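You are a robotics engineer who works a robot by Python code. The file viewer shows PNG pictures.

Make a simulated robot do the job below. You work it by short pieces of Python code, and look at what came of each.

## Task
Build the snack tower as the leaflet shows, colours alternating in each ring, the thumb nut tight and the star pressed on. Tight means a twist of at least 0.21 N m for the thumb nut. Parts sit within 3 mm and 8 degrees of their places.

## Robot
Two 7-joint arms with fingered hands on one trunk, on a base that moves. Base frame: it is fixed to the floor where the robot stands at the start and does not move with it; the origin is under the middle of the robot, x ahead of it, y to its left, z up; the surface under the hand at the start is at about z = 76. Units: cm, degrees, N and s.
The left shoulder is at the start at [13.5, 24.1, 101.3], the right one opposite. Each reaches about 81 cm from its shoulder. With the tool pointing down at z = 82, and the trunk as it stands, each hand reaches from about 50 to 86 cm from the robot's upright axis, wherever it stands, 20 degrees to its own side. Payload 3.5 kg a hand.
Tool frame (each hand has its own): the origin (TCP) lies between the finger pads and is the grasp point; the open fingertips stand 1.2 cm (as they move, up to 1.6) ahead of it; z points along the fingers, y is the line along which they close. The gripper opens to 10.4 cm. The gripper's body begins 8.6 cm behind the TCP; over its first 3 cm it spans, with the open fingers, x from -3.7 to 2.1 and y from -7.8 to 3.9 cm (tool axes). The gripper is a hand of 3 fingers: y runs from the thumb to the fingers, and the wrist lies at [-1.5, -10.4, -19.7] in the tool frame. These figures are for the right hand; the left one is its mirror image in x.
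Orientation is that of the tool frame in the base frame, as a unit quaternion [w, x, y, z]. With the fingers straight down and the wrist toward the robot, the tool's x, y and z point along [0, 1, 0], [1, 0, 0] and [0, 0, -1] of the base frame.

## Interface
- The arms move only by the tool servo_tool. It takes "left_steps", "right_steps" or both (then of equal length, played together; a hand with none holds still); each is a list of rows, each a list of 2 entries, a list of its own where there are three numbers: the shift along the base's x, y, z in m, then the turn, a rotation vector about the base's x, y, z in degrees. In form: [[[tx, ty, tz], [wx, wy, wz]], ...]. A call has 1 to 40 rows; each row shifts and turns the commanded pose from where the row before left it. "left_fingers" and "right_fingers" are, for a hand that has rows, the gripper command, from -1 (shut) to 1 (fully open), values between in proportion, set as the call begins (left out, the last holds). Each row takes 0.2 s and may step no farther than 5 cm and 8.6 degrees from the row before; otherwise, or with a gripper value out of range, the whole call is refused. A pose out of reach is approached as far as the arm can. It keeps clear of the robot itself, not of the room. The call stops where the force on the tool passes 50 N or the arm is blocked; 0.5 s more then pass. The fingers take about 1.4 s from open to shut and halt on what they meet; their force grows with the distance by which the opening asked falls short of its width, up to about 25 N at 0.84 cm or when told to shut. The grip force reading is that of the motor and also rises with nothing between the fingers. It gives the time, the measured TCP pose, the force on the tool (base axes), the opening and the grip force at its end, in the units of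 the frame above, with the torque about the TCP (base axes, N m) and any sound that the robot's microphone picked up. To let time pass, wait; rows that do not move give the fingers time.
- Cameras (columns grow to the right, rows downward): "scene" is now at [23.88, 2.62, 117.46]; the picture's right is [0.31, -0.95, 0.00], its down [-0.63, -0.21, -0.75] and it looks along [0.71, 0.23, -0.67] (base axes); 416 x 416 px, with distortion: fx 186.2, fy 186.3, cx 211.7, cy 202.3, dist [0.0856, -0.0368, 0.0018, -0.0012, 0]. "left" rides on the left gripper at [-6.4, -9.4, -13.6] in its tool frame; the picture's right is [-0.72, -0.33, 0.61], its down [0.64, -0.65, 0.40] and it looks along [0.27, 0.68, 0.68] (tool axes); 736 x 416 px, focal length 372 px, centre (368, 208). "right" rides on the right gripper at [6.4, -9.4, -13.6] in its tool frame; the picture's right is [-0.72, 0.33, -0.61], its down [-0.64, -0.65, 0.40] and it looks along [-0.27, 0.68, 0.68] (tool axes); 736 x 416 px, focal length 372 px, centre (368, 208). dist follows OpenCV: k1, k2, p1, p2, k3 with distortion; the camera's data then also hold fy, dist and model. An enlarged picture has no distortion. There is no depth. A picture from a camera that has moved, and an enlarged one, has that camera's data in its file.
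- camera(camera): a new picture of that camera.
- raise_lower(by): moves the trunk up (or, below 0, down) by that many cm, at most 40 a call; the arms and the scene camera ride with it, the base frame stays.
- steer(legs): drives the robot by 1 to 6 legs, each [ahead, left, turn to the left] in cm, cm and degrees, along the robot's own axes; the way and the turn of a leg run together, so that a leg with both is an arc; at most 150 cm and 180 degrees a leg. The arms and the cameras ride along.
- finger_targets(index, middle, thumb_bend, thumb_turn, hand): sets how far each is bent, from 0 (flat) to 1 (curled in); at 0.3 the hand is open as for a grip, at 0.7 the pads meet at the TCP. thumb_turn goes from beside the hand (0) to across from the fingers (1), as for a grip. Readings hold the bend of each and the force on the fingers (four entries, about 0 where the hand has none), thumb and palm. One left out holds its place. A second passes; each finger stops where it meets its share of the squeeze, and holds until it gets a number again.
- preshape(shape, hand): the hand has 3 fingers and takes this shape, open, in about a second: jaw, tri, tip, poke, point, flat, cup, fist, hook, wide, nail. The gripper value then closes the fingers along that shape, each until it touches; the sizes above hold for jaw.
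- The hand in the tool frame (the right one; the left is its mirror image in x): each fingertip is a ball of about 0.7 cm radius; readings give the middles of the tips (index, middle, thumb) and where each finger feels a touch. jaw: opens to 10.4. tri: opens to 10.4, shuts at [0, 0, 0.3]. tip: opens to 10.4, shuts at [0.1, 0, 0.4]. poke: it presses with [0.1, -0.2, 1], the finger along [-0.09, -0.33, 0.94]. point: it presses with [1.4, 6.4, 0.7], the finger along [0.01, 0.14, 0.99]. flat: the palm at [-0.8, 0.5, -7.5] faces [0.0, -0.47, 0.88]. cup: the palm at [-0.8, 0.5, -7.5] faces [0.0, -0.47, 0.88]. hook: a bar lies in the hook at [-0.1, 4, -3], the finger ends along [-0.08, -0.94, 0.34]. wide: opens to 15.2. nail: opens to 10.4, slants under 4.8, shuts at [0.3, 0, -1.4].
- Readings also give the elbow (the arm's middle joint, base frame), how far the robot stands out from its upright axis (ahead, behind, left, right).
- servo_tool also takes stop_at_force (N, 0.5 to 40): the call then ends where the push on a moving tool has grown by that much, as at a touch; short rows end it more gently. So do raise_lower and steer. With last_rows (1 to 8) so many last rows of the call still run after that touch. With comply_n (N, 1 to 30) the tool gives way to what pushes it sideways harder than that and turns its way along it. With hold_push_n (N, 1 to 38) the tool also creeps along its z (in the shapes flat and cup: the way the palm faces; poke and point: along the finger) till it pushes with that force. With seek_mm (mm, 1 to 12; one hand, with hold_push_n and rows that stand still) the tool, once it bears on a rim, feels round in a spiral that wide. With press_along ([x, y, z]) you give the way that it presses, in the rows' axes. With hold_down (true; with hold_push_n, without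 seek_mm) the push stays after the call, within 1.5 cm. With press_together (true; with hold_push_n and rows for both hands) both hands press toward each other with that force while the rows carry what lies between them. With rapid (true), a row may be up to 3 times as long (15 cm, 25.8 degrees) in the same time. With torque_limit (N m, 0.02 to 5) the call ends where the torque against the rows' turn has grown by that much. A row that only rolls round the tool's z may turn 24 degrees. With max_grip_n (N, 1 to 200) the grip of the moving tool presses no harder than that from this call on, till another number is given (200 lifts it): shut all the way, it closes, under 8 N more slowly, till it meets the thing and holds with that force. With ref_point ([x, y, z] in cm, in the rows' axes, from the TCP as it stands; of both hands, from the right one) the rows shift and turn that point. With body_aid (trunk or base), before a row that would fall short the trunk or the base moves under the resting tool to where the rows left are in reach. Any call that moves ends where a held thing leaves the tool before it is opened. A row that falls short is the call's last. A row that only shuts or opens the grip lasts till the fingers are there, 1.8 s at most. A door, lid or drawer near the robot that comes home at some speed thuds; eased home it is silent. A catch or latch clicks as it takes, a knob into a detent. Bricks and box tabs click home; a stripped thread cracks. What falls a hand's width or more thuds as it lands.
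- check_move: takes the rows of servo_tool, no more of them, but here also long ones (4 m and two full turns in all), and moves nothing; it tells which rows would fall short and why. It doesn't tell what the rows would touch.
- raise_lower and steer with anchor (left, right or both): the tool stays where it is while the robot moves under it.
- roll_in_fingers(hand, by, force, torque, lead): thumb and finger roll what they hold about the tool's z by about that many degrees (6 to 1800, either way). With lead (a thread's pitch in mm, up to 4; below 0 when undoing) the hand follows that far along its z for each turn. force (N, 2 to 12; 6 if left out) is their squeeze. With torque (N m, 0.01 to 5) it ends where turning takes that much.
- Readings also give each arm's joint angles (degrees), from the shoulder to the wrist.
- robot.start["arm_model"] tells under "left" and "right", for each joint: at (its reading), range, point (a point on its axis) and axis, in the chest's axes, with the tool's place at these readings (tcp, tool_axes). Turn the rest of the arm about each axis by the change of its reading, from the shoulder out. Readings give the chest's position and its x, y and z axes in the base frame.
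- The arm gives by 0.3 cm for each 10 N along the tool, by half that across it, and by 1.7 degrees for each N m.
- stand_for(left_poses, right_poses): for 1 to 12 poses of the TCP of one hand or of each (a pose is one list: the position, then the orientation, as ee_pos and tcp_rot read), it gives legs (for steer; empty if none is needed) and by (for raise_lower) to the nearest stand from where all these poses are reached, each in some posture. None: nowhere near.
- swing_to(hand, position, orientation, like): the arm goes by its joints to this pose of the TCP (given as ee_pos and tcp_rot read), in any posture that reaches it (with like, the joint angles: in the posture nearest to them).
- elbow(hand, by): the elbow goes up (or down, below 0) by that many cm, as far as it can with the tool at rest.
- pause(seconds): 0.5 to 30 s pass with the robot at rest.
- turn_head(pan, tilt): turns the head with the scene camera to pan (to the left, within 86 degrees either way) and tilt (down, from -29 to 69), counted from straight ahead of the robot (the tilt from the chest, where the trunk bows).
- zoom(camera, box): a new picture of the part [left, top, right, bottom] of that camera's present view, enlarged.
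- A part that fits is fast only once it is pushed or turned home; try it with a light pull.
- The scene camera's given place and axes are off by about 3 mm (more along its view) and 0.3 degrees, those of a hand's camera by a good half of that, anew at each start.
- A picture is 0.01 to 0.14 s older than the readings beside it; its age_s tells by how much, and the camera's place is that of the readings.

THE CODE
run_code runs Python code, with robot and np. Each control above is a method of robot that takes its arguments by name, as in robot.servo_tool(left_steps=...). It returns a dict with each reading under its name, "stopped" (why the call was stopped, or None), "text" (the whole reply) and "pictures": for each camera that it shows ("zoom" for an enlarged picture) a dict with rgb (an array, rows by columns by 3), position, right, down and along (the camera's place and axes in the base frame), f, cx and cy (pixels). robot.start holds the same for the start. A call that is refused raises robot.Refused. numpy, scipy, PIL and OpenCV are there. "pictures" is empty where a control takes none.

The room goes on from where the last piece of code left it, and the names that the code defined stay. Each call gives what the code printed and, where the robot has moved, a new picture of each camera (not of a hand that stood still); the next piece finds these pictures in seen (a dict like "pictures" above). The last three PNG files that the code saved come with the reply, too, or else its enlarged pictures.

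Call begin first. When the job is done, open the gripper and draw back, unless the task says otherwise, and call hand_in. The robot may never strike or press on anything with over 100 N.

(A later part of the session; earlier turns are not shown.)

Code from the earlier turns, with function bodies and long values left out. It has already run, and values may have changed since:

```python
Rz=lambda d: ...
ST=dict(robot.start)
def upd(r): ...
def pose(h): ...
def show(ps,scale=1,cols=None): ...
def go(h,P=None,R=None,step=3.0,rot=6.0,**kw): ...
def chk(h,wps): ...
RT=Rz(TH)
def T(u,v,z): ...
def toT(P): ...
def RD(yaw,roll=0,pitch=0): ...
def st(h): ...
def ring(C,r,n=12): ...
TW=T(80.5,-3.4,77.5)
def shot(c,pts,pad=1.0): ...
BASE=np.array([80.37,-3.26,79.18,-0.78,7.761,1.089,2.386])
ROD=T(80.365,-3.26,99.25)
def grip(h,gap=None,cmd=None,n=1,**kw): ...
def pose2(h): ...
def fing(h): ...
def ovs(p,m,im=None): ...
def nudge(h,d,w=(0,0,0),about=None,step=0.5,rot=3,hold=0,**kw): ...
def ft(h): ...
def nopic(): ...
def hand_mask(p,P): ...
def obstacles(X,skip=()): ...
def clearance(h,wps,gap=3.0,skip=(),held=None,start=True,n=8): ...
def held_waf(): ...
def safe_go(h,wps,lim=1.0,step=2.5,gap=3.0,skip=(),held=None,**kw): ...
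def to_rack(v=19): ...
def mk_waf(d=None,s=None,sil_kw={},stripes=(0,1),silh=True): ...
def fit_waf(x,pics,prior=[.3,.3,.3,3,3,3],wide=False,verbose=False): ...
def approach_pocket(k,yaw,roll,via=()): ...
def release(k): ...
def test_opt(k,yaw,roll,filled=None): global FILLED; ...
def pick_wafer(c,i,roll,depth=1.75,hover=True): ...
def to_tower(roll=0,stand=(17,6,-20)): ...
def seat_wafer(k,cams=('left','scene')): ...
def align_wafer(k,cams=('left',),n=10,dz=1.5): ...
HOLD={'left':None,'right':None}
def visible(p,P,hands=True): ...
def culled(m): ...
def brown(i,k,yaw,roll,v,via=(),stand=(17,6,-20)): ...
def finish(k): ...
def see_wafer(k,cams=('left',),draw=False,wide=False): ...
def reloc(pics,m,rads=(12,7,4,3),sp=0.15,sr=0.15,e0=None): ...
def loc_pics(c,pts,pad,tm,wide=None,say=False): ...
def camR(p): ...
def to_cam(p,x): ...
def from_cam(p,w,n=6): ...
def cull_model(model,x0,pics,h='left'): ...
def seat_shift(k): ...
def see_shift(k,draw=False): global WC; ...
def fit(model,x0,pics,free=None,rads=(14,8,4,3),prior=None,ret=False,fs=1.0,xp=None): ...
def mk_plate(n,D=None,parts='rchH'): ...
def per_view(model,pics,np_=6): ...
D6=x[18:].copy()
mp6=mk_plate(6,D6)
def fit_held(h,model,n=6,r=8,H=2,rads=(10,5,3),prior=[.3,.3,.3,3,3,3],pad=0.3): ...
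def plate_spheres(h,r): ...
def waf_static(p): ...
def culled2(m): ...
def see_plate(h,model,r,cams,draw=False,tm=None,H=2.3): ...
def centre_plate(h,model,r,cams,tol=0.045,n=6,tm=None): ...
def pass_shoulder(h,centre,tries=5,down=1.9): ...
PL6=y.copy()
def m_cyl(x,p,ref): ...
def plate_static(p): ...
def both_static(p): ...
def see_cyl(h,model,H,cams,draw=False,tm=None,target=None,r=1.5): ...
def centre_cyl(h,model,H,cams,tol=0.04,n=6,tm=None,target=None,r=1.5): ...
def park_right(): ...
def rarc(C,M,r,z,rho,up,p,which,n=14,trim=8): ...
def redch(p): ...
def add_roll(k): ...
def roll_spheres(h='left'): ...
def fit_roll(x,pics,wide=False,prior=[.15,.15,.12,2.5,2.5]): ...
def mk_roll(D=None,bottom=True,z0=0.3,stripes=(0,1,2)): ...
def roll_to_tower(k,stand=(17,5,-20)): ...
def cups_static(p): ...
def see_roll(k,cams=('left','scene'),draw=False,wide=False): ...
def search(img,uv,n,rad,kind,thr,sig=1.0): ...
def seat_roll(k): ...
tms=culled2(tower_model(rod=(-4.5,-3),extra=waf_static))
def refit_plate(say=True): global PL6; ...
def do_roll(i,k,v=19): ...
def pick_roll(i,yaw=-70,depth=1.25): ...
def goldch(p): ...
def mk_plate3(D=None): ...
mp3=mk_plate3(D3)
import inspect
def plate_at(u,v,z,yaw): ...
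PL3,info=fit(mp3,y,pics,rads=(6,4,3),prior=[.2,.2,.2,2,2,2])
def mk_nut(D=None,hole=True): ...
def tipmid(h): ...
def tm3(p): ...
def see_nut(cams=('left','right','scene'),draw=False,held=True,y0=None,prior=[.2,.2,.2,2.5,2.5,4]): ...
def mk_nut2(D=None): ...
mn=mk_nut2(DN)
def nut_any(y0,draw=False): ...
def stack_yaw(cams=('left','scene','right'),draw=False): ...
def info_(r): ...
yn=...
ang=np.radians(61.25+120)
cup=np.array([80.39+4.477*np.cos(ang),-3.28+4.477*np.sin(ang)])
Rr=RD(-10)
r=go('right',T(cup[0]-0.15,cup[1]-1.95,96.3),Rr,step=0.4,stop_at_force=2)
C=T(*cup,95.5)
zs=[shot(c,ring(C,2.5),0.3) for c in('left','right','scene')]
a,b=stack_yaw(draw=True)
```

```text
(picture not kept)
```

```python
PL3=a.copy()
grip('right',gap=4.2,n=4,max_grip_n=200)
Rr=RD(-10); PN=T(80.29,-3.19,97.72)
go('right',PN+[0,0,3.8],Rr,step=1.0)
r=go('right',PN,Rr,step=0.4,stop_at_force=2.5); print(r['stopped']); ft('right')
y=see_nut(held=False,y0=yn)
for k,by in enumerate([40,40,40,40]):
    r=upd(robot.roll_in_fingers(hand='right',by=by,force=5,torque=0.06,lead=1.5)); print(info_(r))
    a,b=stack_yaw(cams=('scene','left'))
    yn=nut_any(yn,False)
    if abs(a[5]-PL3[5])>0.7 or r['stopped'] or r['fingers rolled']<by-10: break
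yn=nut_any(yn,True); nopic()
```

```text
None
right [80.35 -3.08 97.92] F [-0.41 -0.04  0.1 ] T [0.01 0.01 0.  ] gap 4.06 [0.0, 0.0, 0.1, 0.0, 0.1, 0.1]
nut off [ 0.01 -0.   -2.4 ] [ 0.39 -0.35 24.65] {'n': 177, 'inl': 146, 'med': 0.45} in tool [-0.1   0.06  0.99]
{'stopped': None, 'time_s': 1150.4, 'fingers rolled': 42.0, 'strokes': 3}
top [80.43 -3.26 94.53 -0.1  -0.05 59.39] {'n': 256, 'inl': 239, 'med': 0.31} 
mid [80.36 -3.22 86.8  -0.46 -0.33 -2.23] {'n': 300, 'inl': 239, 'med': 0.55}
nut [ 0.   -0.   -2.42] [0.46 0.01] 2.2721065486202505 {'n': 178, 'inl': 163, 'med': 0.39} gap under collar 0.001
{'stopped': None, 'time_s': 1159.7, 'fingers rolled': 39.0, 'strokes': 3}
top [80.43 -3.25 94.53 -0.08 -0.05 59.44] {'n': 259, 'inl': 235, 'med': 0.32} 
mid [80.35 -3.21 86.81 -0.48 -0.31 -2.23] {'n': 308, 'inl': 243, 'med': 0.55}
nut [ 0.01 -0.01 -2.44] [0.46 0.08] 19.921517692813293 {'n': 172, 'inl': 156, 'med': 0.36} gap under collar -0.016
{'stopped': None, 'time_s': 1169.0, 'fingers rolled': 40.0, 'strokes': 3}
top [80.42 -3.24 94.53 -0.11 -0.02 58.69] {'n': 262, 'inl': 239, 'med': 0.3} 
mid [80.35 -3.2  86.81 -0.45 -0.26 -2.24] {'n': 305, 'inl': 243, 'med': 0.54}
  right [ 0.11  0.06  0.    0.11 -0.14 -0.37] {'n': 165, 'inl': 150, 'med': 0.51}
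nut [-0.   -0.   -2.44] [0.42 0.24] 5.998712377184532 {'n': 169, 'inl': 151, 'med': 0.43} gap under collar -0.016
{'stopped': 'the twist at the wrist rose to the torque asked for', 'time_s': 1174.1, 'fingers rolled': 25.0, 'strokes': 1}
top [80.42 -3.19 94.55 -0.04 -0.02 58.3 ] {'n': 257, 'inl': 234, 'med': 0.28} 
mid [80.35 -3.18 86.82 -0.51 -0.28 -2.22] {'n': 303, 'inl': 244, 'med': 0.51}
  right [ 0.07  0.07 -0.04  0.11 -0.13 -0.47] {'n': 163, 'inl': 136, 'med': 0.71}
  scene [ 0.27  0.02 -0.06 -0.05 -0.19 -0.38] {'n': 262, 'inl': 245, 'med': 0.35}
nut [-0.01  0.   -2.43] [0.43 0.12] 13.040119984209758 {'n': 153, 'inl': 137, 'med': 0.25} gap under collar -0.008
  right [ 0.07  0.07 -0.04  0.11 -0.13 -0.48] {'n': 162, 'inl': 136, 'med': 0.7}
  scene [ 0.25  0.   -0.03 -0.06 -0.18 -0.39] {'n': 260, 'inl': 244, 'med': 0.34}
nut [-0.01  0.   -2.43] [0.43 0.16] 12.915031956657776 {'n': 159, 'inl': 140, 'med': 0.35} gap under collar -0.008
at 1174 s; pictures: scene, right, v147.png, v148.png
```

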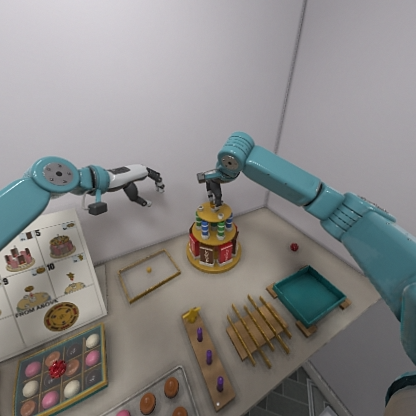

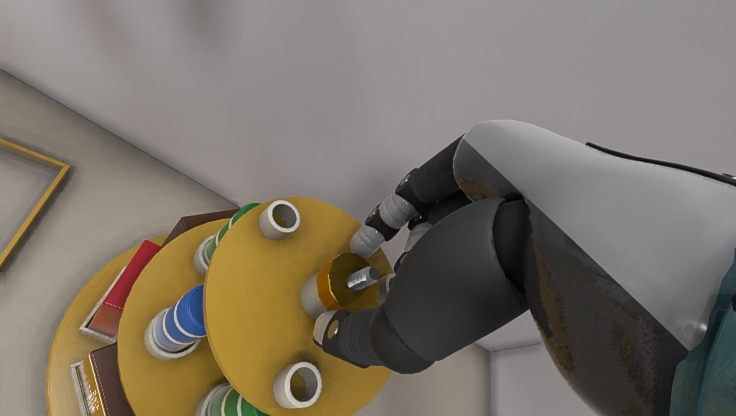

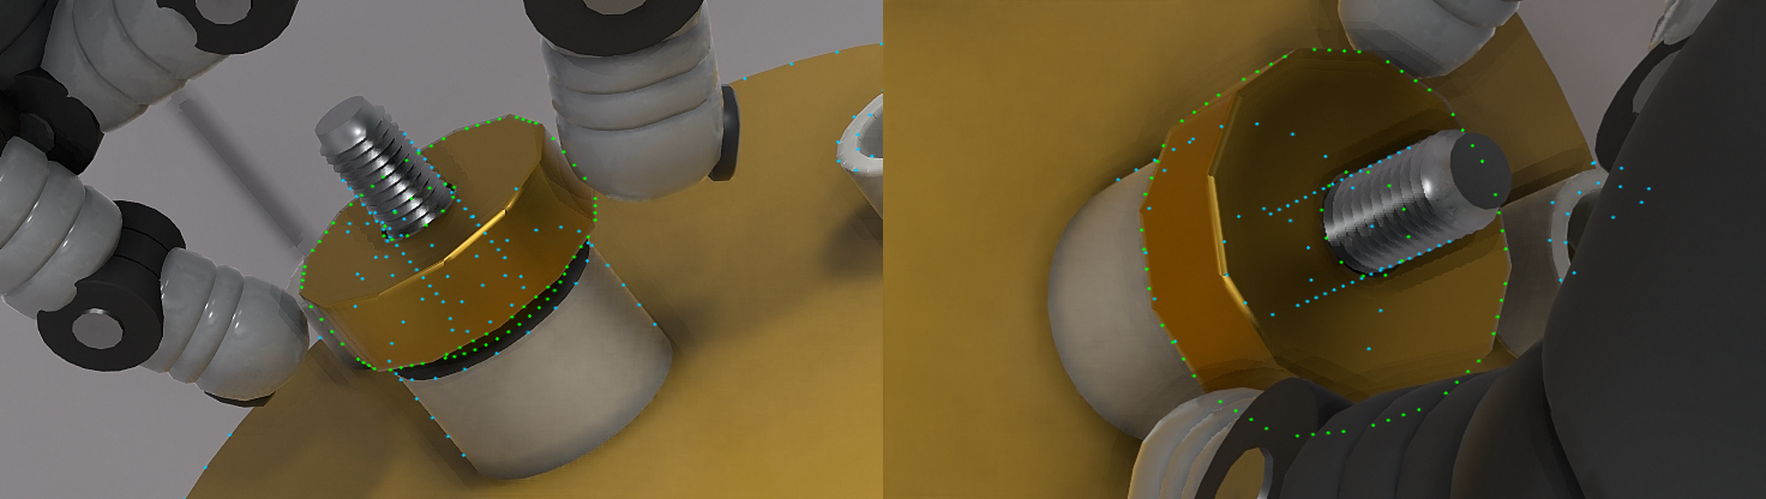

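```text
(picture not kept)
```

```python
PL3=a.copy()
grip('right',gap=4.2,n=3); 
yn=nut_any(yn)
yw=(yn[5]%30)+15-30; print('hand yaw',yw)
def tq(n=6):
    v=[]
    for i in range(n):
        r=upd(robot.pause(seconds=0.5)); v.append(np.r_[r['right_mean force'] if 'right_mean force' in r else r['right_force'],r['right_ft_torque']])
    v=np.array(v); return v.mean(0),v.std(0)
go('right',T(80.33,-3.22,yn[2]+0.45+0.36),RD(yw),step=0.3,rot=2)
y=see_nut(held=False,y0=yn)
P,R=pose2('right'); c=R.T@(T(*y[:3])-P); m=tipmid('right'); d=toT(R@np.array([c[0]-m[0],c[1]-m[1],0])); print('shift',d)
nudge('right',d*0.9,hold=2)
b0=tq(); print('zero',b0)
grip('right',cmd=-1,max_grip_n=22,n=6); fing('right'); print(tq(3))
```

```text
nut [-0.    0.04 -2.44] [ 0.42 -0.12] 11.688057384314556 {'n': 173, 'inl': 145, 'med': 0.45} gap under collar -0.027
hand yaw -3.311942615685446
nut off [ 0.    0.01 -2.45] [ 0.34  0.08 11.86] {'n': 183, 'inl': 152, 'med': 0.48} in tool [0.07 0.17 0.7 ]
shift [ 0.21  0.08 -0.  ]
zero (array([-0.1 ,  0.05,  0.09, -0.  ,  0.01,  0.01]), array([0.2 , 0.15, 0.22, 0.02, 0.02, 0.02]))
right gap 2.04 grip 22.4 ff [20.4, 0.0, 0.0, 0.0, 20.1, 0.0] tips [[-0.04, 1.55, 0.4], [-0.89, -0.25, -5.79], [-0.11, -2.15, 0.29]] F [0.7, 1.4, -0.6]
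(array([0.21, 1.05, 0.16, 0.01, 0.01, 0.02]), array([0.15, 0.29, 0.17, 0.  , 0.01, 0.02]))
at 1184 s; pictures: scene, right, 2218_zoom.png, 2220_zoom.png, 2222_zoom.png
```

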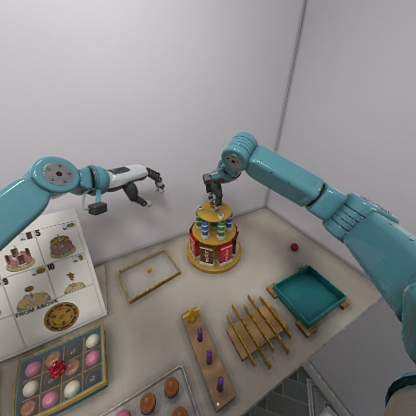

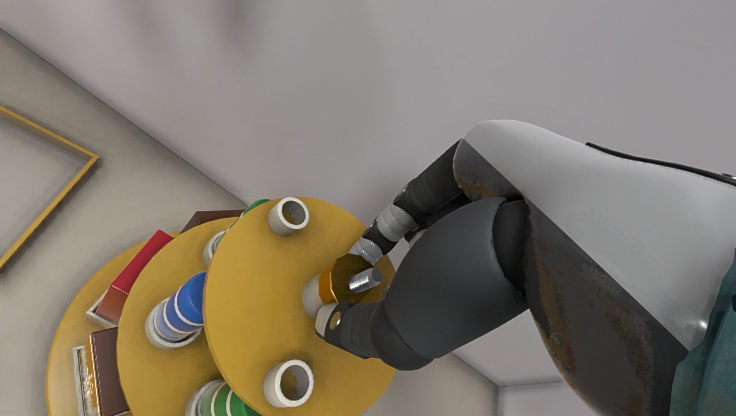

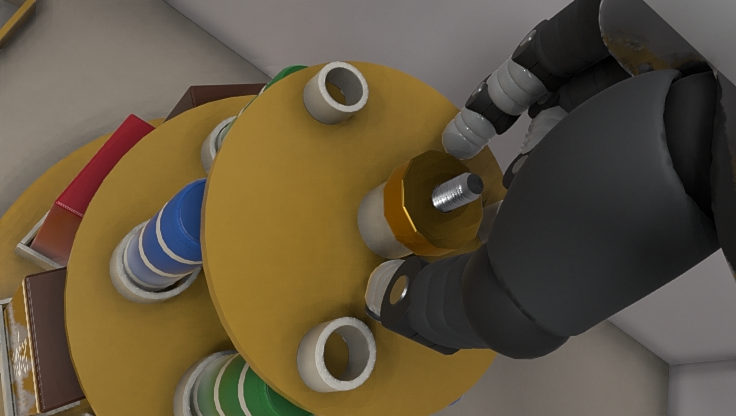

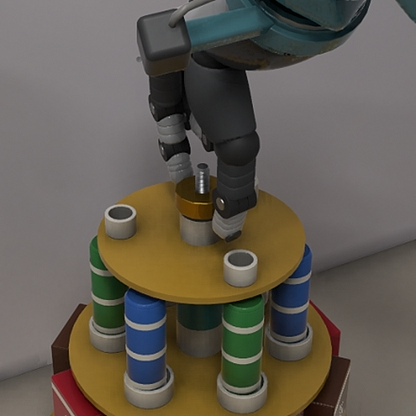

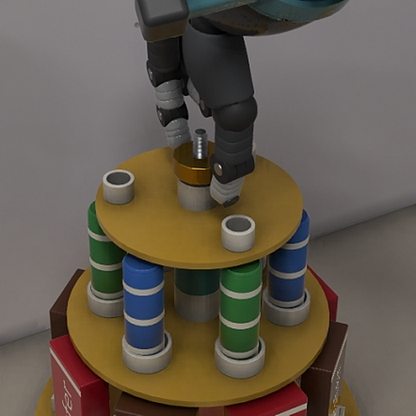

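```python
def raw_yaw():
    global RA,RB
    pics=[shot(c,np.vstack([ring(T(80.365,-3.26,94.5),6),ring(T(80.365,-3.26,87),8),ROD]),0.3) for c in('scene','left')]
    RA,i1=fit(mp3,RA,pics,rads=(8,5,3),prior=[.3,.3,.2,2,2,6]); RB,i2=fit(mp6,RB,pics,rads=(8,5,3),prior=[.3,.3,.2,2,2,6])
    return 'top %s mid %s'%(RA[[0,1,5]].round(2),RB[[0,1,5]].round(2))
RA,RB=PL3.copy(),PL6.copy(); print(raw_yaw()); rb0=RB.copy()
AX=T(80.365,-3.26,97.3)
nudge('right',[0,0.04,-0.12],hold=1); m,s=tq(3); print(m)
for i in range(7):
    r=nudge('right',[0,0,0],[0,0,-4],about=AX,rot=1.0,torque_limit=0.3)
    t1=ST['right_ft_torque'][2]; m,s=tq(3)
    print(i,r['stopped'],'Tz end',t1,'mean',m,ST['right_fingertips'][0],ST['right_fingertips'][2],raw_yaw())
    if m[5]>0.25 or abs(RB[5]-rb0[5])>1.5 or r['stopped']: break
nopic()
```

```text
top [80.37 -3.16 58.16] mid [80.29 -3.11 -2.23]
[0.18 0.2  1.75 0.01 0.   0.04]
0 None Tz end 0.09 mean [ 0.23 -0.23  2.36 -0.02  0.    0.03] [-0.04, 1.55, 0.4] [0.03, -2.04, 0.25] top [80.37 -3.15 57.86] mid [80.29 -3.1  -2.33]
1 None Tz end 0.1 mean [ 0.09  0.01  0.24  0.01 -0.03  0.06] [0.16, 1.61, 0.48] [0.01, -2.02, 0.28] top [80.38 -3.15 57.73] mid [80.29 -3.1  -2.42]
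2 None Tz end 0.07 mean [-1.15 -2.34  0.09 -0.01 -0.    0.08] [0.16, 1.61, 0.48] [0.01, -2.02, 0.28] top [80.4  -3.17 57.42] mid [80.32 -3.11 -2.59]
3 None Tz end 0.12 mean [-1.65 -2.76 -0.08  0.01 -0.01  0.07] [0.16, 1.61, 0.48] [-0.07, -1.96, 0.36] top [80.4  -3.15 57.25] mid [80.32 -3.1  -2.73]
4 None Tz end 0.1 mean [-2.01 -3.35  1.36 -0.   -0.03  0.11] [-0.02, 1.62, 0.41] [-0.06, -2.02, 0.31] top [80.35 -3.15 56.92] mid [80.27 -3.11 -2.95]
5 None Tz end 0.08 mean [-1.27 -2.72  0.71 -0.03 -0.03  0.09] [-0.02, 1.62, 0.41] [-0.06, -2.02, 0.31] top [80.35 -3.14 56.78] mid [80.27 -3.09 -3.09]
6 None Tz end 0.09 mean [-0.44 -1.43  0.07  0.   -0.04  0.11] [0.15, 1.56, 0.46] [0.06, -2.03, 0.22] top [80.34 -3.12 56.48] mid [80.26 -3.08 -3.31]
at 1204 s; pictures: scene, right, v149.png
```

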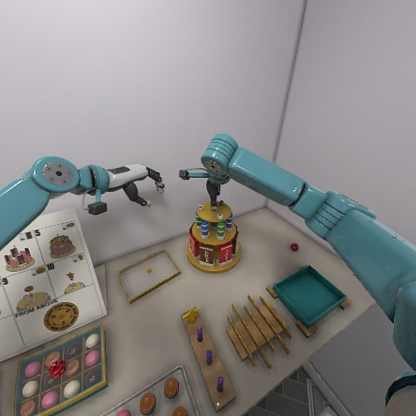

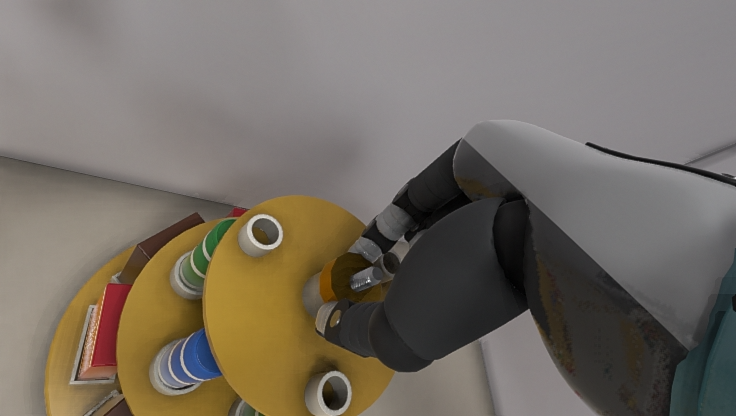

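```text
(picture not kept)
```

```python
grip('right',gap=4.2,n=4); fing('right')
print([ (k,type(v).__name__) for k,v in (inspect.getclosurevars(tms).nonlocals).items()])
m_=inspect.getclosurevars(tms).nonlocals['m']
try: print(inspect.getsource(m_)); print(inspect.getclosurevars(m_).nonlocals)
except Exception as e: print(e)
print(BASE)
Wb=np.vstack([ring(TW+[0,0,0],11),ring(TW+[0,0,9],9)])
zb_s=shot('scene',Wb,0.3); zb_l=shot('left',Wb,0.3)
show([ovs(zb_s,tms),ovs(zb_l,tms)],1.3); nopic()
```

```text
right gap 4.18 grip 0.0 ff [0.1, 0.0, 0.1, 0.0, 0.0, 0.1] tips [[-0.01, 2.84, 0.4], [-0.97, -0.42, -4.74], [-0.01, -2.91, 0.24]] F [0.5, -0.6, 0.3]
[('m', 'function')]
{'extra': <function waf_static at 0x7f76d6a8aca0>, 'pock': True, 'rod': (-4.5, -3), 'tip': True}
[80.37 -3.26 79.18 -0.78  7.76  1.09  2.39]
at 1206 s; pictures: scene, right, v150.png, v151.png
```

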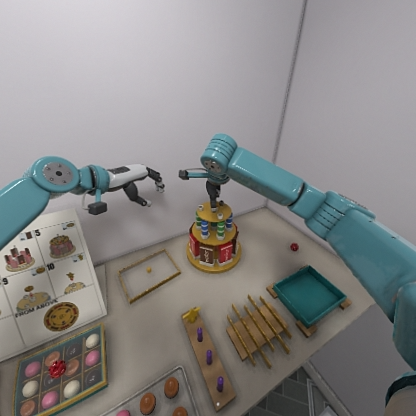

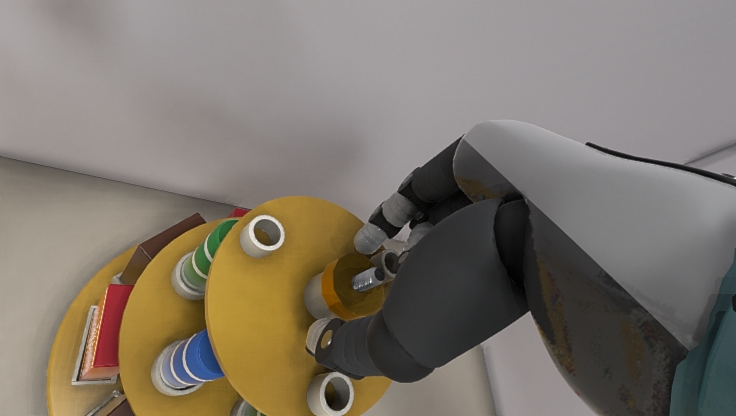

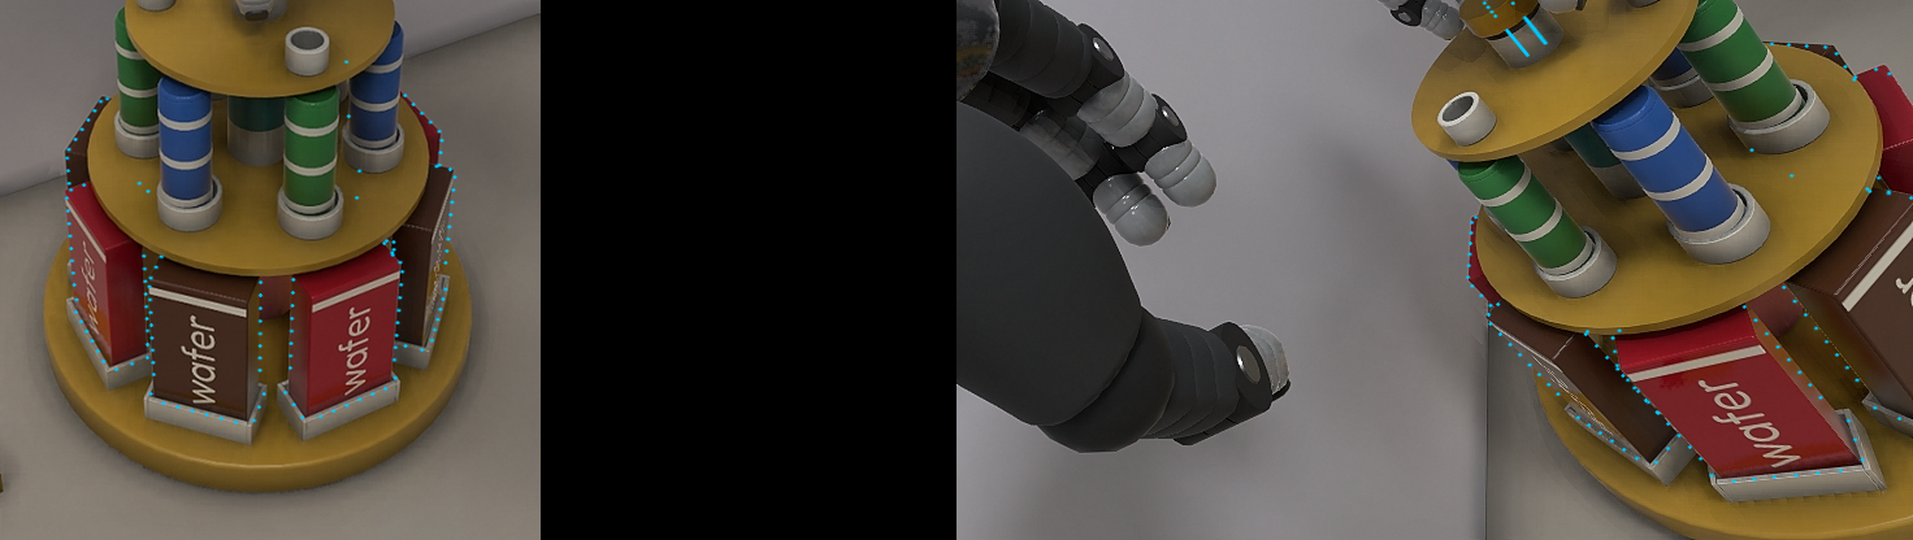

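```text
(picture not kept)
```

```python
def mk_rot(tm,pics):
    cache={id(p):tm(p) for p in pics}; A=T(80.365,-3.26,0)
    def m(x,p,ref):
        Rm=Rz(x[2]); d=RT@np.array([x[0],x[1],x[3]])
        return [((P-A)@Rm.T+A+d,Tn@Rm.T,a,b,c) for P,Tn,a,b,c in cache[id(p)]]
    return m
def base_yaw(cams=('scene','left')):
    pics=[shot(c,Wb,0.3) for c in cams]
    x,info=fit(mk_rot(tms,pics),np.zeros(4),pics,rads=(8,5,3,2),prior=[.3,.3,4,.2]); return x,info
print(base_yaw()); print(base_yaw(('scene',))); print(raw_yaw())
print(D6 if 'D6' in globals() else '')
nopic()
```

```text
(array([-0.1 ,  0.11,  0.04,  0.21]), {'n': 228, 'inl': 214, 'med': 0.67})
(array([0.07, 0.05, 0.04, 0.05]), {'n': 125, 'inl': 121, 'med': 0.21})
top [80.34 -3.14 56.41] mid [80.26 -3.09 -3.37]
[7.75 0.28 5.17 1.39 1.18 1.45 1.39 2.26 0.44]
at 1206 s; pictures: v152.png
```

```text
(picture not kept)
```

```python
PL3=RA.copy(); PL3[:3]=[80.40,-3.25,94.54]
yn=nut_any(yn)
yw=(yn[5]%30)+15; yw=yw-30 if yw>30 else yw; print('hand yaw',yw)
P,R=pose('right')
Wt=[(T(80.45,-3.18,P[2]),RD(yw))]
print(chk('right',Wt)['text'][:60]); 
r=go('right',*Wt[0],step=0.3,rot=3,stop_at_force=3); print(r['stopped']); st('right')
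def centre_on_nut():
    y=see_nut(held=False,y0=yn)
    P,R=pose2('right'); c=R.T@(T(*y[:3])-P); m=tipmid('right'); d=toT(R@np.array([c[0]-m[0],c[1]-m[1]+0.1,c[2]-0.80])); print('shift',d)
    nudge('right',d*0.85,hold=2)
centre_on_nut()
grip('right',cmd=-1,max_grip_n=22,n=6); fing('right'); print(tq(2)[0], raw_yaw())
r=nudge('right',[0,0,0],[0,0,-30],about=AX,rot=6.0,torque_limit=0.26); print(r['stopped'],ST['right_ft_torque'],ST['right_force'],ST['time_s'])
print(tq(2)[0],ST['right_fingertips']); st('right')
grip('right',gap=4.2,n=3); print(raw_yaw()); 
PL3[5]=RA[5]; yn=nut_any(yn); nopic()
```

```text
nut [-0.01 -0.   -2.44] [0.5  0.09] 14.948403581070842 {'n': 164, 'inl': 136, 'med': 0.45} gap under collar -0.019
hand yaw 29.948403581070842
every row is in reach
right fingertips at the last pose, as 
None
right T [80.44 -3.14 97.47] rv [ 0.2 -0.  30. ] F [-0.3, 0.7, 0.8] gap 4.18 grip 0.1 q [ 79  52 -47  86  75 -76  -2] elb [ 48.1 -19.6 106.7] wr [ 72.2  -9.8 117. ]
nut off [-0.01 -0.01 -2.44] [ 0.38  0.26 14.92] {'n': 196, 'inl': 168, 'med': 0.44} in tool [-0.02 -0.12  0.64]
shift [0.02 0.   0.16]
right gap 2.17 grip 22.1 ff [19.0, 0.0, 0.0, 0.1, 18.9, 0.1] tips [[0.13, 1.63, 0.41], [-0.91, -0.27, -5.89], [0.45, -1.98, 0.35]] F [1.4, -2.6, 0.5]
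[ 1.66 -2.96 -0.07 -0.01  0.01  0.08] top [80.31 -3.12 55.45] mid [80.25 -3.07 -3.44]
None [-0.01, 0.03, 0.11] [1.2, -1.7, 0.4] 1216.4
[-0.83 -2.7   0.12 -0.01  0.03  0.1 ] [[-0.02, 1.63, 0.44], [-0.91, -0.27, -5.89], [0.34, -1.98, 0.25]]
right T [80.55 -3.34 97.62] rv [ 0.1 -0.1 -0. ] F [-0.3, -2.0, 0.3] gap 2.04 grip 21.8 q [ 79  51 -50  96  55 -84  36] elb [ 48.4 -19.3 106.5] wr [ 70.   -4.9 117.1]
top [80.33 -3.13 55.3 ] mid [80.26 -3.1  -3.71]
nut [-0.01 -0.01 -2.44] [0.41 0.16] 15.179405779094617 {'n': 176, 'inl': 143, 'med': 0.4} gap under collar -0.021
at 1219 s; pictures: scene, right, v153.png
```

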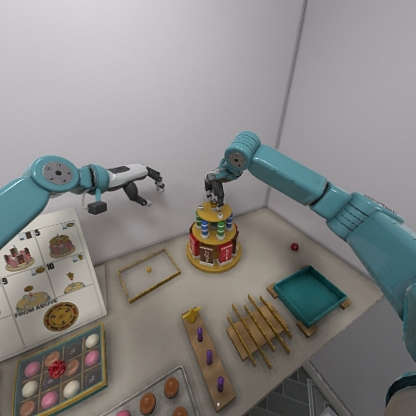

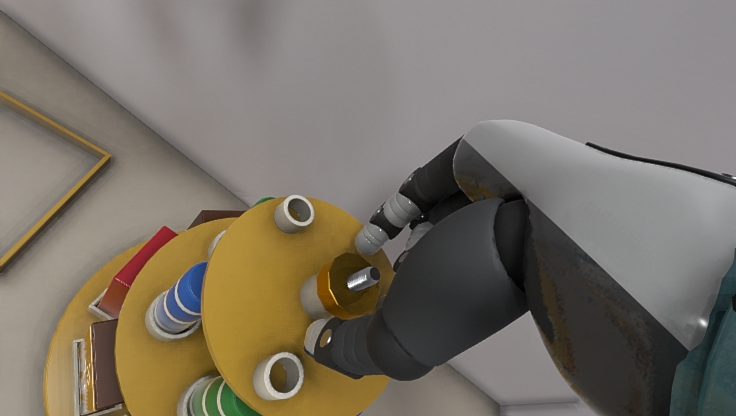

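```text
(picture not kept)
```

```python
print(raw_yaw()); upd(robot.pause(seconds=4)); print(raw_yaw()); print(tq(4))
C=T(*yn[:3]); pts=np.vstack([ring(C,1.7),ring(C+[0,0,1],1.7),ring(ROD-[0,0,3.9],1.3),ROD])
zl=shot('left',pts,0.2); zr=shot('right',pts,0.2)
show([zl['rgb'],zr['rgb']],1.3); nopic()
```

```text
top [80.33 -3.13 55.32] mid [80.26 -3.1  -3.69]
top [80.33 -3.14 55.31] mid [80.26 -3.1  -3.7 ]
(array([-0.09,  0.1 ,  0.18,  0.01, -0.01, -0.  ]), array([0.23, 0.21, 0.17, 0.02, 0.02, 0.02]))
at 1225 s; pictures: scene, v154.png, v155.png
```

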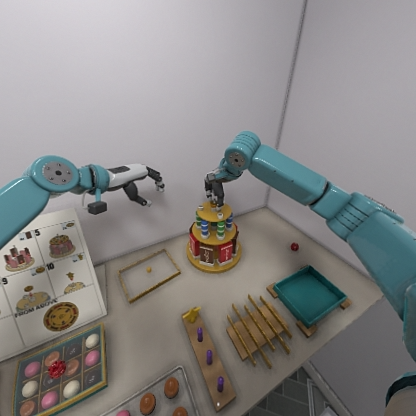

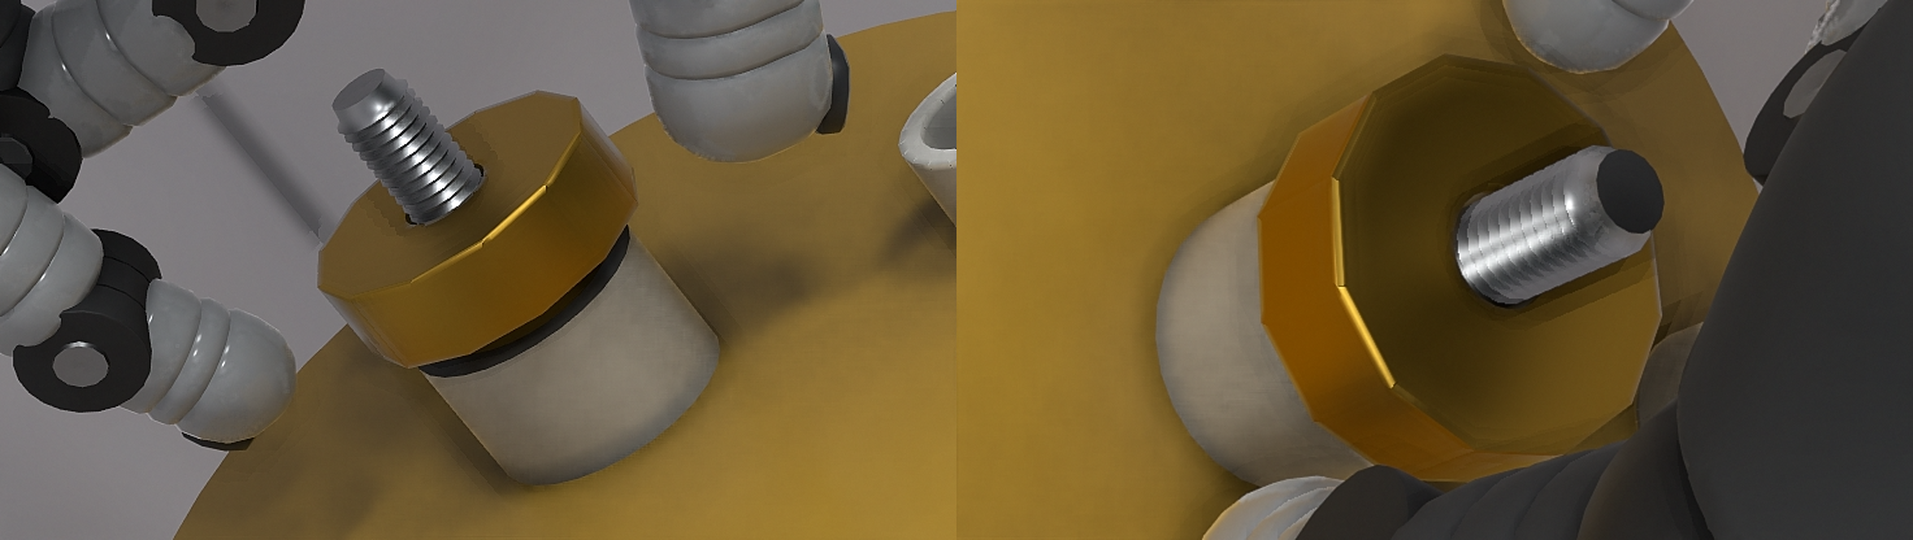

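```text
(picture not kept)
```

```python
def regrip_nut(yw_min):
    global yn
    yn=nut_any(yn); yw=(yn[5]%30)+15
    while yw<yw_min: yw+=30
    while yw>=yw_min+30: yw-=30
    Wt=[(T(80.45,-3.2,97.7),RD(yw))]; assert chk('right',Wt)['text'].startswith('every')
    r=go('right',*Wt[0],step=0.3,rot=4,stop_at_force=3); assert not r['stopped']; st('right')
    centre_on_nut(); centre_on_nut()
    grip('right',cmd=-1,max_grip_n=24,n=6); fing('right'); return yw
yw=regrip_nut(45); print(tq(1)[0], raw_yaw())
r=nudge('right',[0,0,0],[0,0,-70],about=AX,rot=4.0,torque_limit=0.2); print(r['stopped'],ST['right_ft_torque'],ST['right_force'],ST['time_s'])
print(tq(2)[0],ST['right_fingertips']); st('right')
grip('right',gap=4.2,n=3); print(raw_yaw()); 
PL3[5]=RA[5]; yn=nut_any(yn); nopic()
```

```text
nut [-0.01 -0.01 -2.44] [0.37 0.15] 15.12452157996649 {'n': 178, 'inl': 146, 'med': 0.42} gap under collar -0.020
right T [80.45 -3.24 97.64] rv [-0.2  0.1 59.9] F [0.2, -0.4, -0.5] gap 4.15 grip 0.1 q [ 83  45 -45  68  90 -86 -41] elb [ 50.6 -17.  107.6] wr [ 76.5 -13.  117.3]
nut off [-0.01 -0.   -2.44] [ 0.31  0.28 15.52] {'n': 196, 'inl': 165, 'med': 0.54} in tool [ 0.11 -0.01  0.83]
shift [ 0.02  0.17 -0.03]
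nut off [-0.01 -0.   -2.44] [ 0.27  0.35 15.64] {'n': 194, 'inl': 166, 'med': 0.47} in tool [ 0.08 -0.16  0.76]
shift [-0.03  0.02  0.04]
right gap 2.1 grip 23.8 ff [21.3, 0.0, 0.0, 0.0, 23.0, 0.1] tips [[-0.05, 1.73, 0.36], [-0.87, -0.3, -5.85], [0.06, -2.13, 0.32]] F [2.1, -2.5, 0.2]
[ 2.08 -2.3  -0.21  0.01 -0.04 -0.03] top [80.32 -3.11 55.27] mid [80.25 -3.07 -3.59]
STOPPED: stopped in row 16 (right hand): the torque grew by the amount asked; the commanded pose is now the measured one
stopped in row 16 (right hand): the torque grew by the amount asked; the commanded pose is now the measured one [0.0, 0.01, 0.19] [-0.3, -1.5, -0.8] 1237.9
[ 0.04 -1.41 -0.13  0.01 -0.03  0.17] [[0.23, 1.59, 0.41], [-0.85, -0.21, -5.85], [0.18, -2.03, 0.35]]
right T [80.4  -3.29 97.51] rv [0.  0.  1.5] F [0.1, -0.9, 0.2] gap 2.04 grip 23.8 q [ 80  51 -50  96  56 -83  35] elb [ 48.1 -19.4 106.9] wr [ 69.9  -5.2 117.2]
top [80.34 -3.12 53.96] mid [80.26 -3.08 -4.45]
nut [-0.02 -0.01 -2.44] [0.27 0.5 ] 9.246577738374107 {'n': 193, 'inl': 162, 'med': 0.36} gap under collar -0.020
at 1241 s; pictures: scene, v156.png
```

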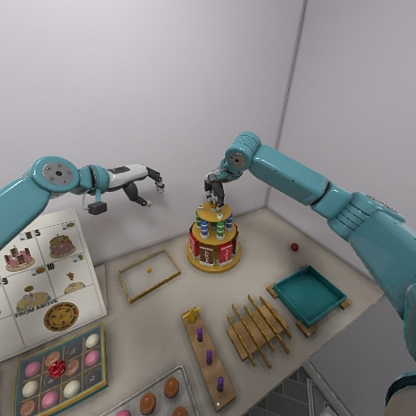

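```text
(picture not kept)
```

```python
def nut_yaw_raw(y0):
    C=T(*y0[:3]); pts=np.vstack([ring(C,1.7),ring(C+[0,0,1],1.7)])
    p=shot('left',pts,0.4); res=[]
    for a in (0,10,20):
        y1=np.array(y0,float); y1[5]=a
        y,info=fit(mn,y1,[p],free=[0,1,2,5],rads=(16,10,6,3),prior=[.1,.1,.1,2,2,20]); res.append((info['inl'],-info['med'],y,info))
    res.sort(key=lambda t:t[:2],reverse=True); y,info=res[0][2:]
    return y[5]%30,info['inl'],info['med']
print('before',nut_yaw_raw(yn))
yw=regrip_nut(10); print('gripped',nut_yaw_raw(yn),tq(1)[0], raw_yaw())
for i in range(5):
    r=nudge('right',[0,0,0],[0,0,-8],about=AX,rot=4.0); t1=ST['right_ft_torque'][2]; m,s=tq(2)
    print(i,'Tz',t1,m,ST['right_fingertips'][0],ST['right_fingertips'][2],'nut',np.round(nut_yaw_raw(yn),1),raw_yaw())
    if max(m[5],t1)>0.3: break
grip('right',gap=4.2,n=3); print(nut_yaw_raw(yn),raw_yaw()); nopic()
```

```text
before (np.float64(7.155638353023358), 69, 0.45)
nut [-0.02 -0.01 -2.44] [0.32 0.43] 9.136257074425663 {'n': 193, 'inl': 161, 'med': 0.36} gap under collar -0.022
right T [80.47 -3.18 97.7 ] rv [-0.2  0.  24.3] F [0.3, 0.5, 0.2] gap 4.21 grip 0.0 q [ 79  52 -48  89  71 -77   6] elb [ 47.9 -19.6 107. ] wr [ 71.5  -8.8 117.4]
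nut off [-0.01  0.01 -2.43] [ 0.51  0.01 10.21] {'n': 194, 'inl': 161, 'med': 0.54} in tool [-0.03 -0.16  0.87]
shift [-0.01 -0.1  -0.07]
nut off [-0.02  0.   -2.43] [0.47 0.21 9.65] {'n': 198, 'inl': 160, 'med': 0.58} in tool [ 0.04 -0.11  0.88]
shift [ 0.   -0.02 -0.08]
right gap 2.02 grip 24.0 ff [25.6, 0.0, 0.0, 0.1, 24.4, 0.1] tips [[0.12, 1.59, 0.45], [-0.93, -0.33, -5.86], [-0.34, -1.94, 0.29]] F [-1.4, 3.7, -0.9]
gripped (np.float64(8.43832927841344), 59, 0.48) [-0.94  2.82  0.06  0.06  0.03  0.24] top [80.35 -3.14 53.4 ] mid [80.28 -3.09 -4.54]
0 Tz 0.22 [-1.54  1.88  0.17 -0.01  0.04  0.23] [0.12, 1.59, 0.45] [0.02, -2.1, 0.3] nut [25.1 57.   0.5] top [80.32 -3.1  50.87] mid [80.26 -3.06 -6.67]
1 Tz 0.22 [-1.83  1.85 -0.09  0.01  0.07  0.3 ] [0.12, 1.59, 0.45] [0.12, -2.15, 0.31] nut [15.9 56.   0.4] top [80.35 -3.13 50.43] mid [80.29 -3.08 -7.18]
(np.float64(9.325011378741962), 66, 0.49) top [80.36 -3.13 50.46] mid [80.3  -3.1  -7.36]
at 1252 s; pictures: scene, right, v157.png
```

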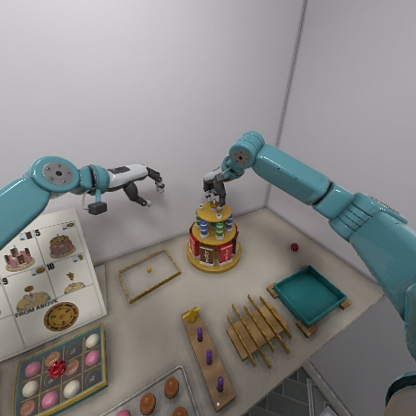

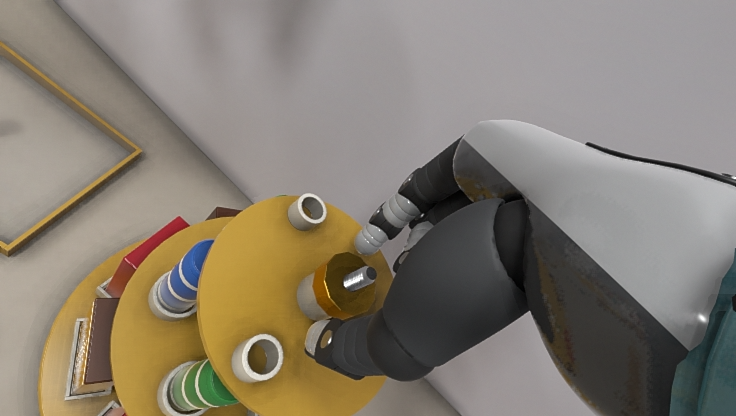

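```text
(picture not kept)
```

```python
print(base_yaw()); x,info=base_yaw(('scene',)); print(x,info); print(raw_yaw())
zb_s=shot('scene',np.vstack([Wb,ROD]),0.3); zb_l=shot('left',np.vstack([Wb,ROD]),0.3)
show([ovs(zb_s,tms),ovs(zb_l,tms)],1.3); nopic()
```

```text
(array([-0.06,  0.11,  0.12,  0.17]), {'n': 227, 'inl': 204, 'med': 0.62})
[0.07 0.05 0.02 0.05] {'n': 124, 'inl': 120, 'med': 0.17}
top [80.36 -3.13 50.46] mid [80.3  -3.1  -7.36]
at 1252 s; pictures: v158.png, v159.png
```

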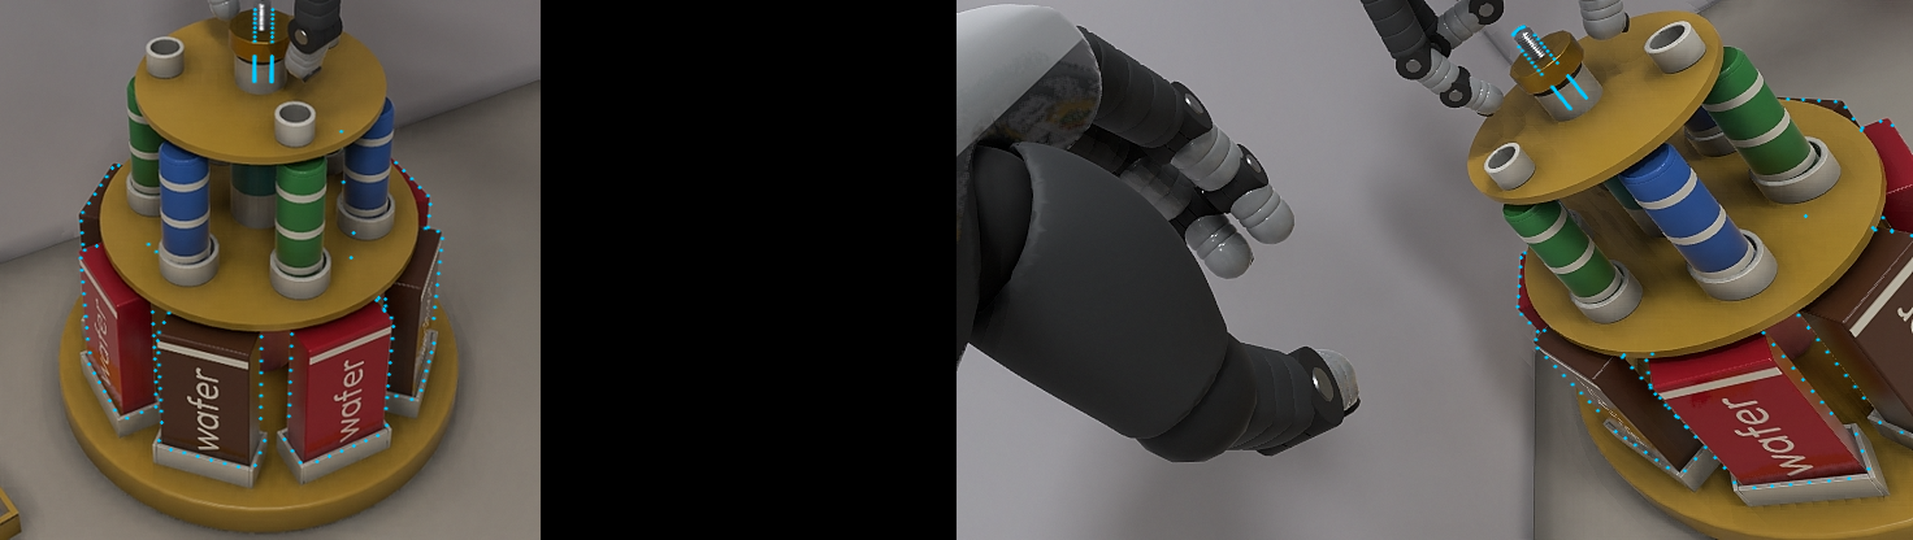

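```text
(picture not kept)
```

```python
PL3[5]=RA[5]
yw=regrip_nut(-10); print('gripped',nut_yaw_raw(yn),tq(1)[0], raw_yaw())
for i in range(4):
    r=nudge('right',[0,0,0],[0,0,14],about=AX,rot=2.0); t1=ST['right_ft_torque'][2]; m,s=tq(1)
    print(i,'Tz',t1,m,'nut',np.round(nut_yaw_raw(yn),1),raw_yaw())
grip('right',gap=4.2,n=3); print(nut_yaw_raw(yn),raw_yaw()); nopic()
```

```text
nut [-0.01 -0.01 -2.44] [ 0.37 -0.06] 12.678013369795258 {'n': 191, 'inl': 160, 'med': 0.53} gap under collar -0.019
right T [80.42 -3.12 97.58] rv [ 0.3  0.2 -2.5] F [0.3, -0.2, 0.5] gap 4.05 grip 0.1 q [ 79  50 -50  96  54 -85  39] elb [ 48.5 -18.9 106.7] wr [ 69.9  -4.3 117.3]
nut off [-0.01 -0.   -2.44] [ 0.43  0.28 11.15] {'n': 170, 'inl': 142, 'med': 0.55} in tool [-0.1  -0.09  0.74]
shift [ 0.05 -0.07  0.06]
nut off [-0.01 -0.   -2.44] [ 0.42  0.3  11.36] {'n': 171, 'inl': 142, 'med': 0.49} in tool [-0.02 -0.22  0.78]
shift [-0.08  0.02  0.02]
right gap 2.12 grip 24.4 ff [19.2, 0.1, 0.0, 0.0, 20.3, 0.0] tips [[0.38, 1.59, 0.44], [-0.93, -0.27, -5.78], [0.22, -1.87, 0.28]] F [-1.0, 4.2, -0.8]
gripped (np.float64(11.726243525533116), 53, 0.38) [-0.76  4.11 -0.08  0.02 -0.03 -0.09] top [80.32 -3.12 50.52] mid [80.24 -3.07 -7.38]
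0 Tz -0.1 [-0.55  5.94  0.22 -0.01 -0.05 -0.09] nut [11.5 50.   0.3] top [80.34 -3.15 50.75] mid [80.28 -3.1  -7.05]
STOPPED: stopped in row 7 (right hand): the held thing left the tool; the commanded pose is now the measured one
1 Tz -0.04 [-6.56  3.16  0.26  0.02  0.   -0.05] nut [ 3.3 15.   0.6] top [80.52 -3.37 49.25] mid [80.26 -3.37 -4.6 ]
2 Tz -0.05 [-6.6   3.6  -0.04  0.03  0.02 -0.03] nut [19.7  9.   0.6] top [80.56 -3.47 49.81] mid [80.36 -3.54 -1.32]
3 Tz -0.07 [-7.04  3.05  0.81 -0.01  0.   -0.07] nut [ 6.3 12.   0.6] top [80.82 -3.83 55.66] mid [80.39 -3.72  0.63]
(np.float64(1.763849337457195), 17, 1.1) top [80.08 -3.61 54.46] mid [80.01 -3.56 -3.54]
at 1268 s; pictures: scene, right, v160.png
```

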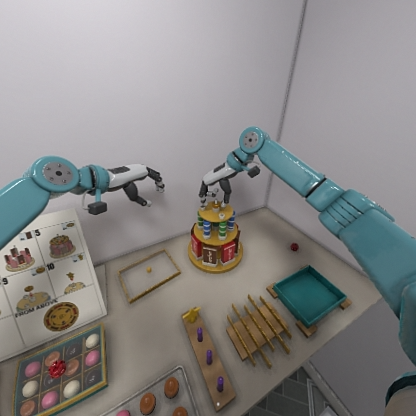

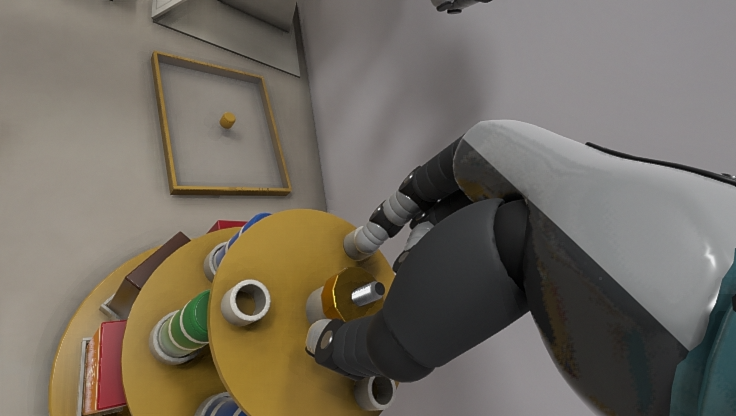

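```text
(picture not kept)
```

```python
ft('right'); fing('right')
r=nudge('right',[0,0,5],step=0.4,stop_at_force=3); print(r['stopped']); ft('right')
zb_s=shot('scene',np.vstack([Wb,ROD]),1.3); zb_l=shot('left',np.vstack([Wb,ROD]),1.3); zb_r=shot('right',np.vstack([Wb,ROD]),1.3)
show([ovs(zb_s,tms),ovs(zb_l,tms),ovs(zb_r,tms)],1.3,cols=2); nopic()
```

```text
right [79.83 -2.9  97.81] F [-0.27  0.24  0.2 ] T [-0.03  0.01  0.01] gap 4.37 [0.1, 0.0, 0.0, 0.1, 0.0, 0.1]
right gap 4.37 grip 0.0 ff [0.1, 0.0, 0.0, 0.1, 0.0, 0.1] tips [[0.01, 2.78, 0.38], [-0.92, -0.31, -4.67], [0.02, -2.91, 0.31]] F [-0.3, 0.2, 0.2]
None
right [ 80.    -3.31 102.62] F [ 0.04 -0.41  0.  ] T [ 0.    0.   -0.03] gap 4.37 [0.0, 0.0, 0.0, 0.1, 0.1, 0.1]
at 1271 s; pictures: scene, right, v161.png, v162.png
```

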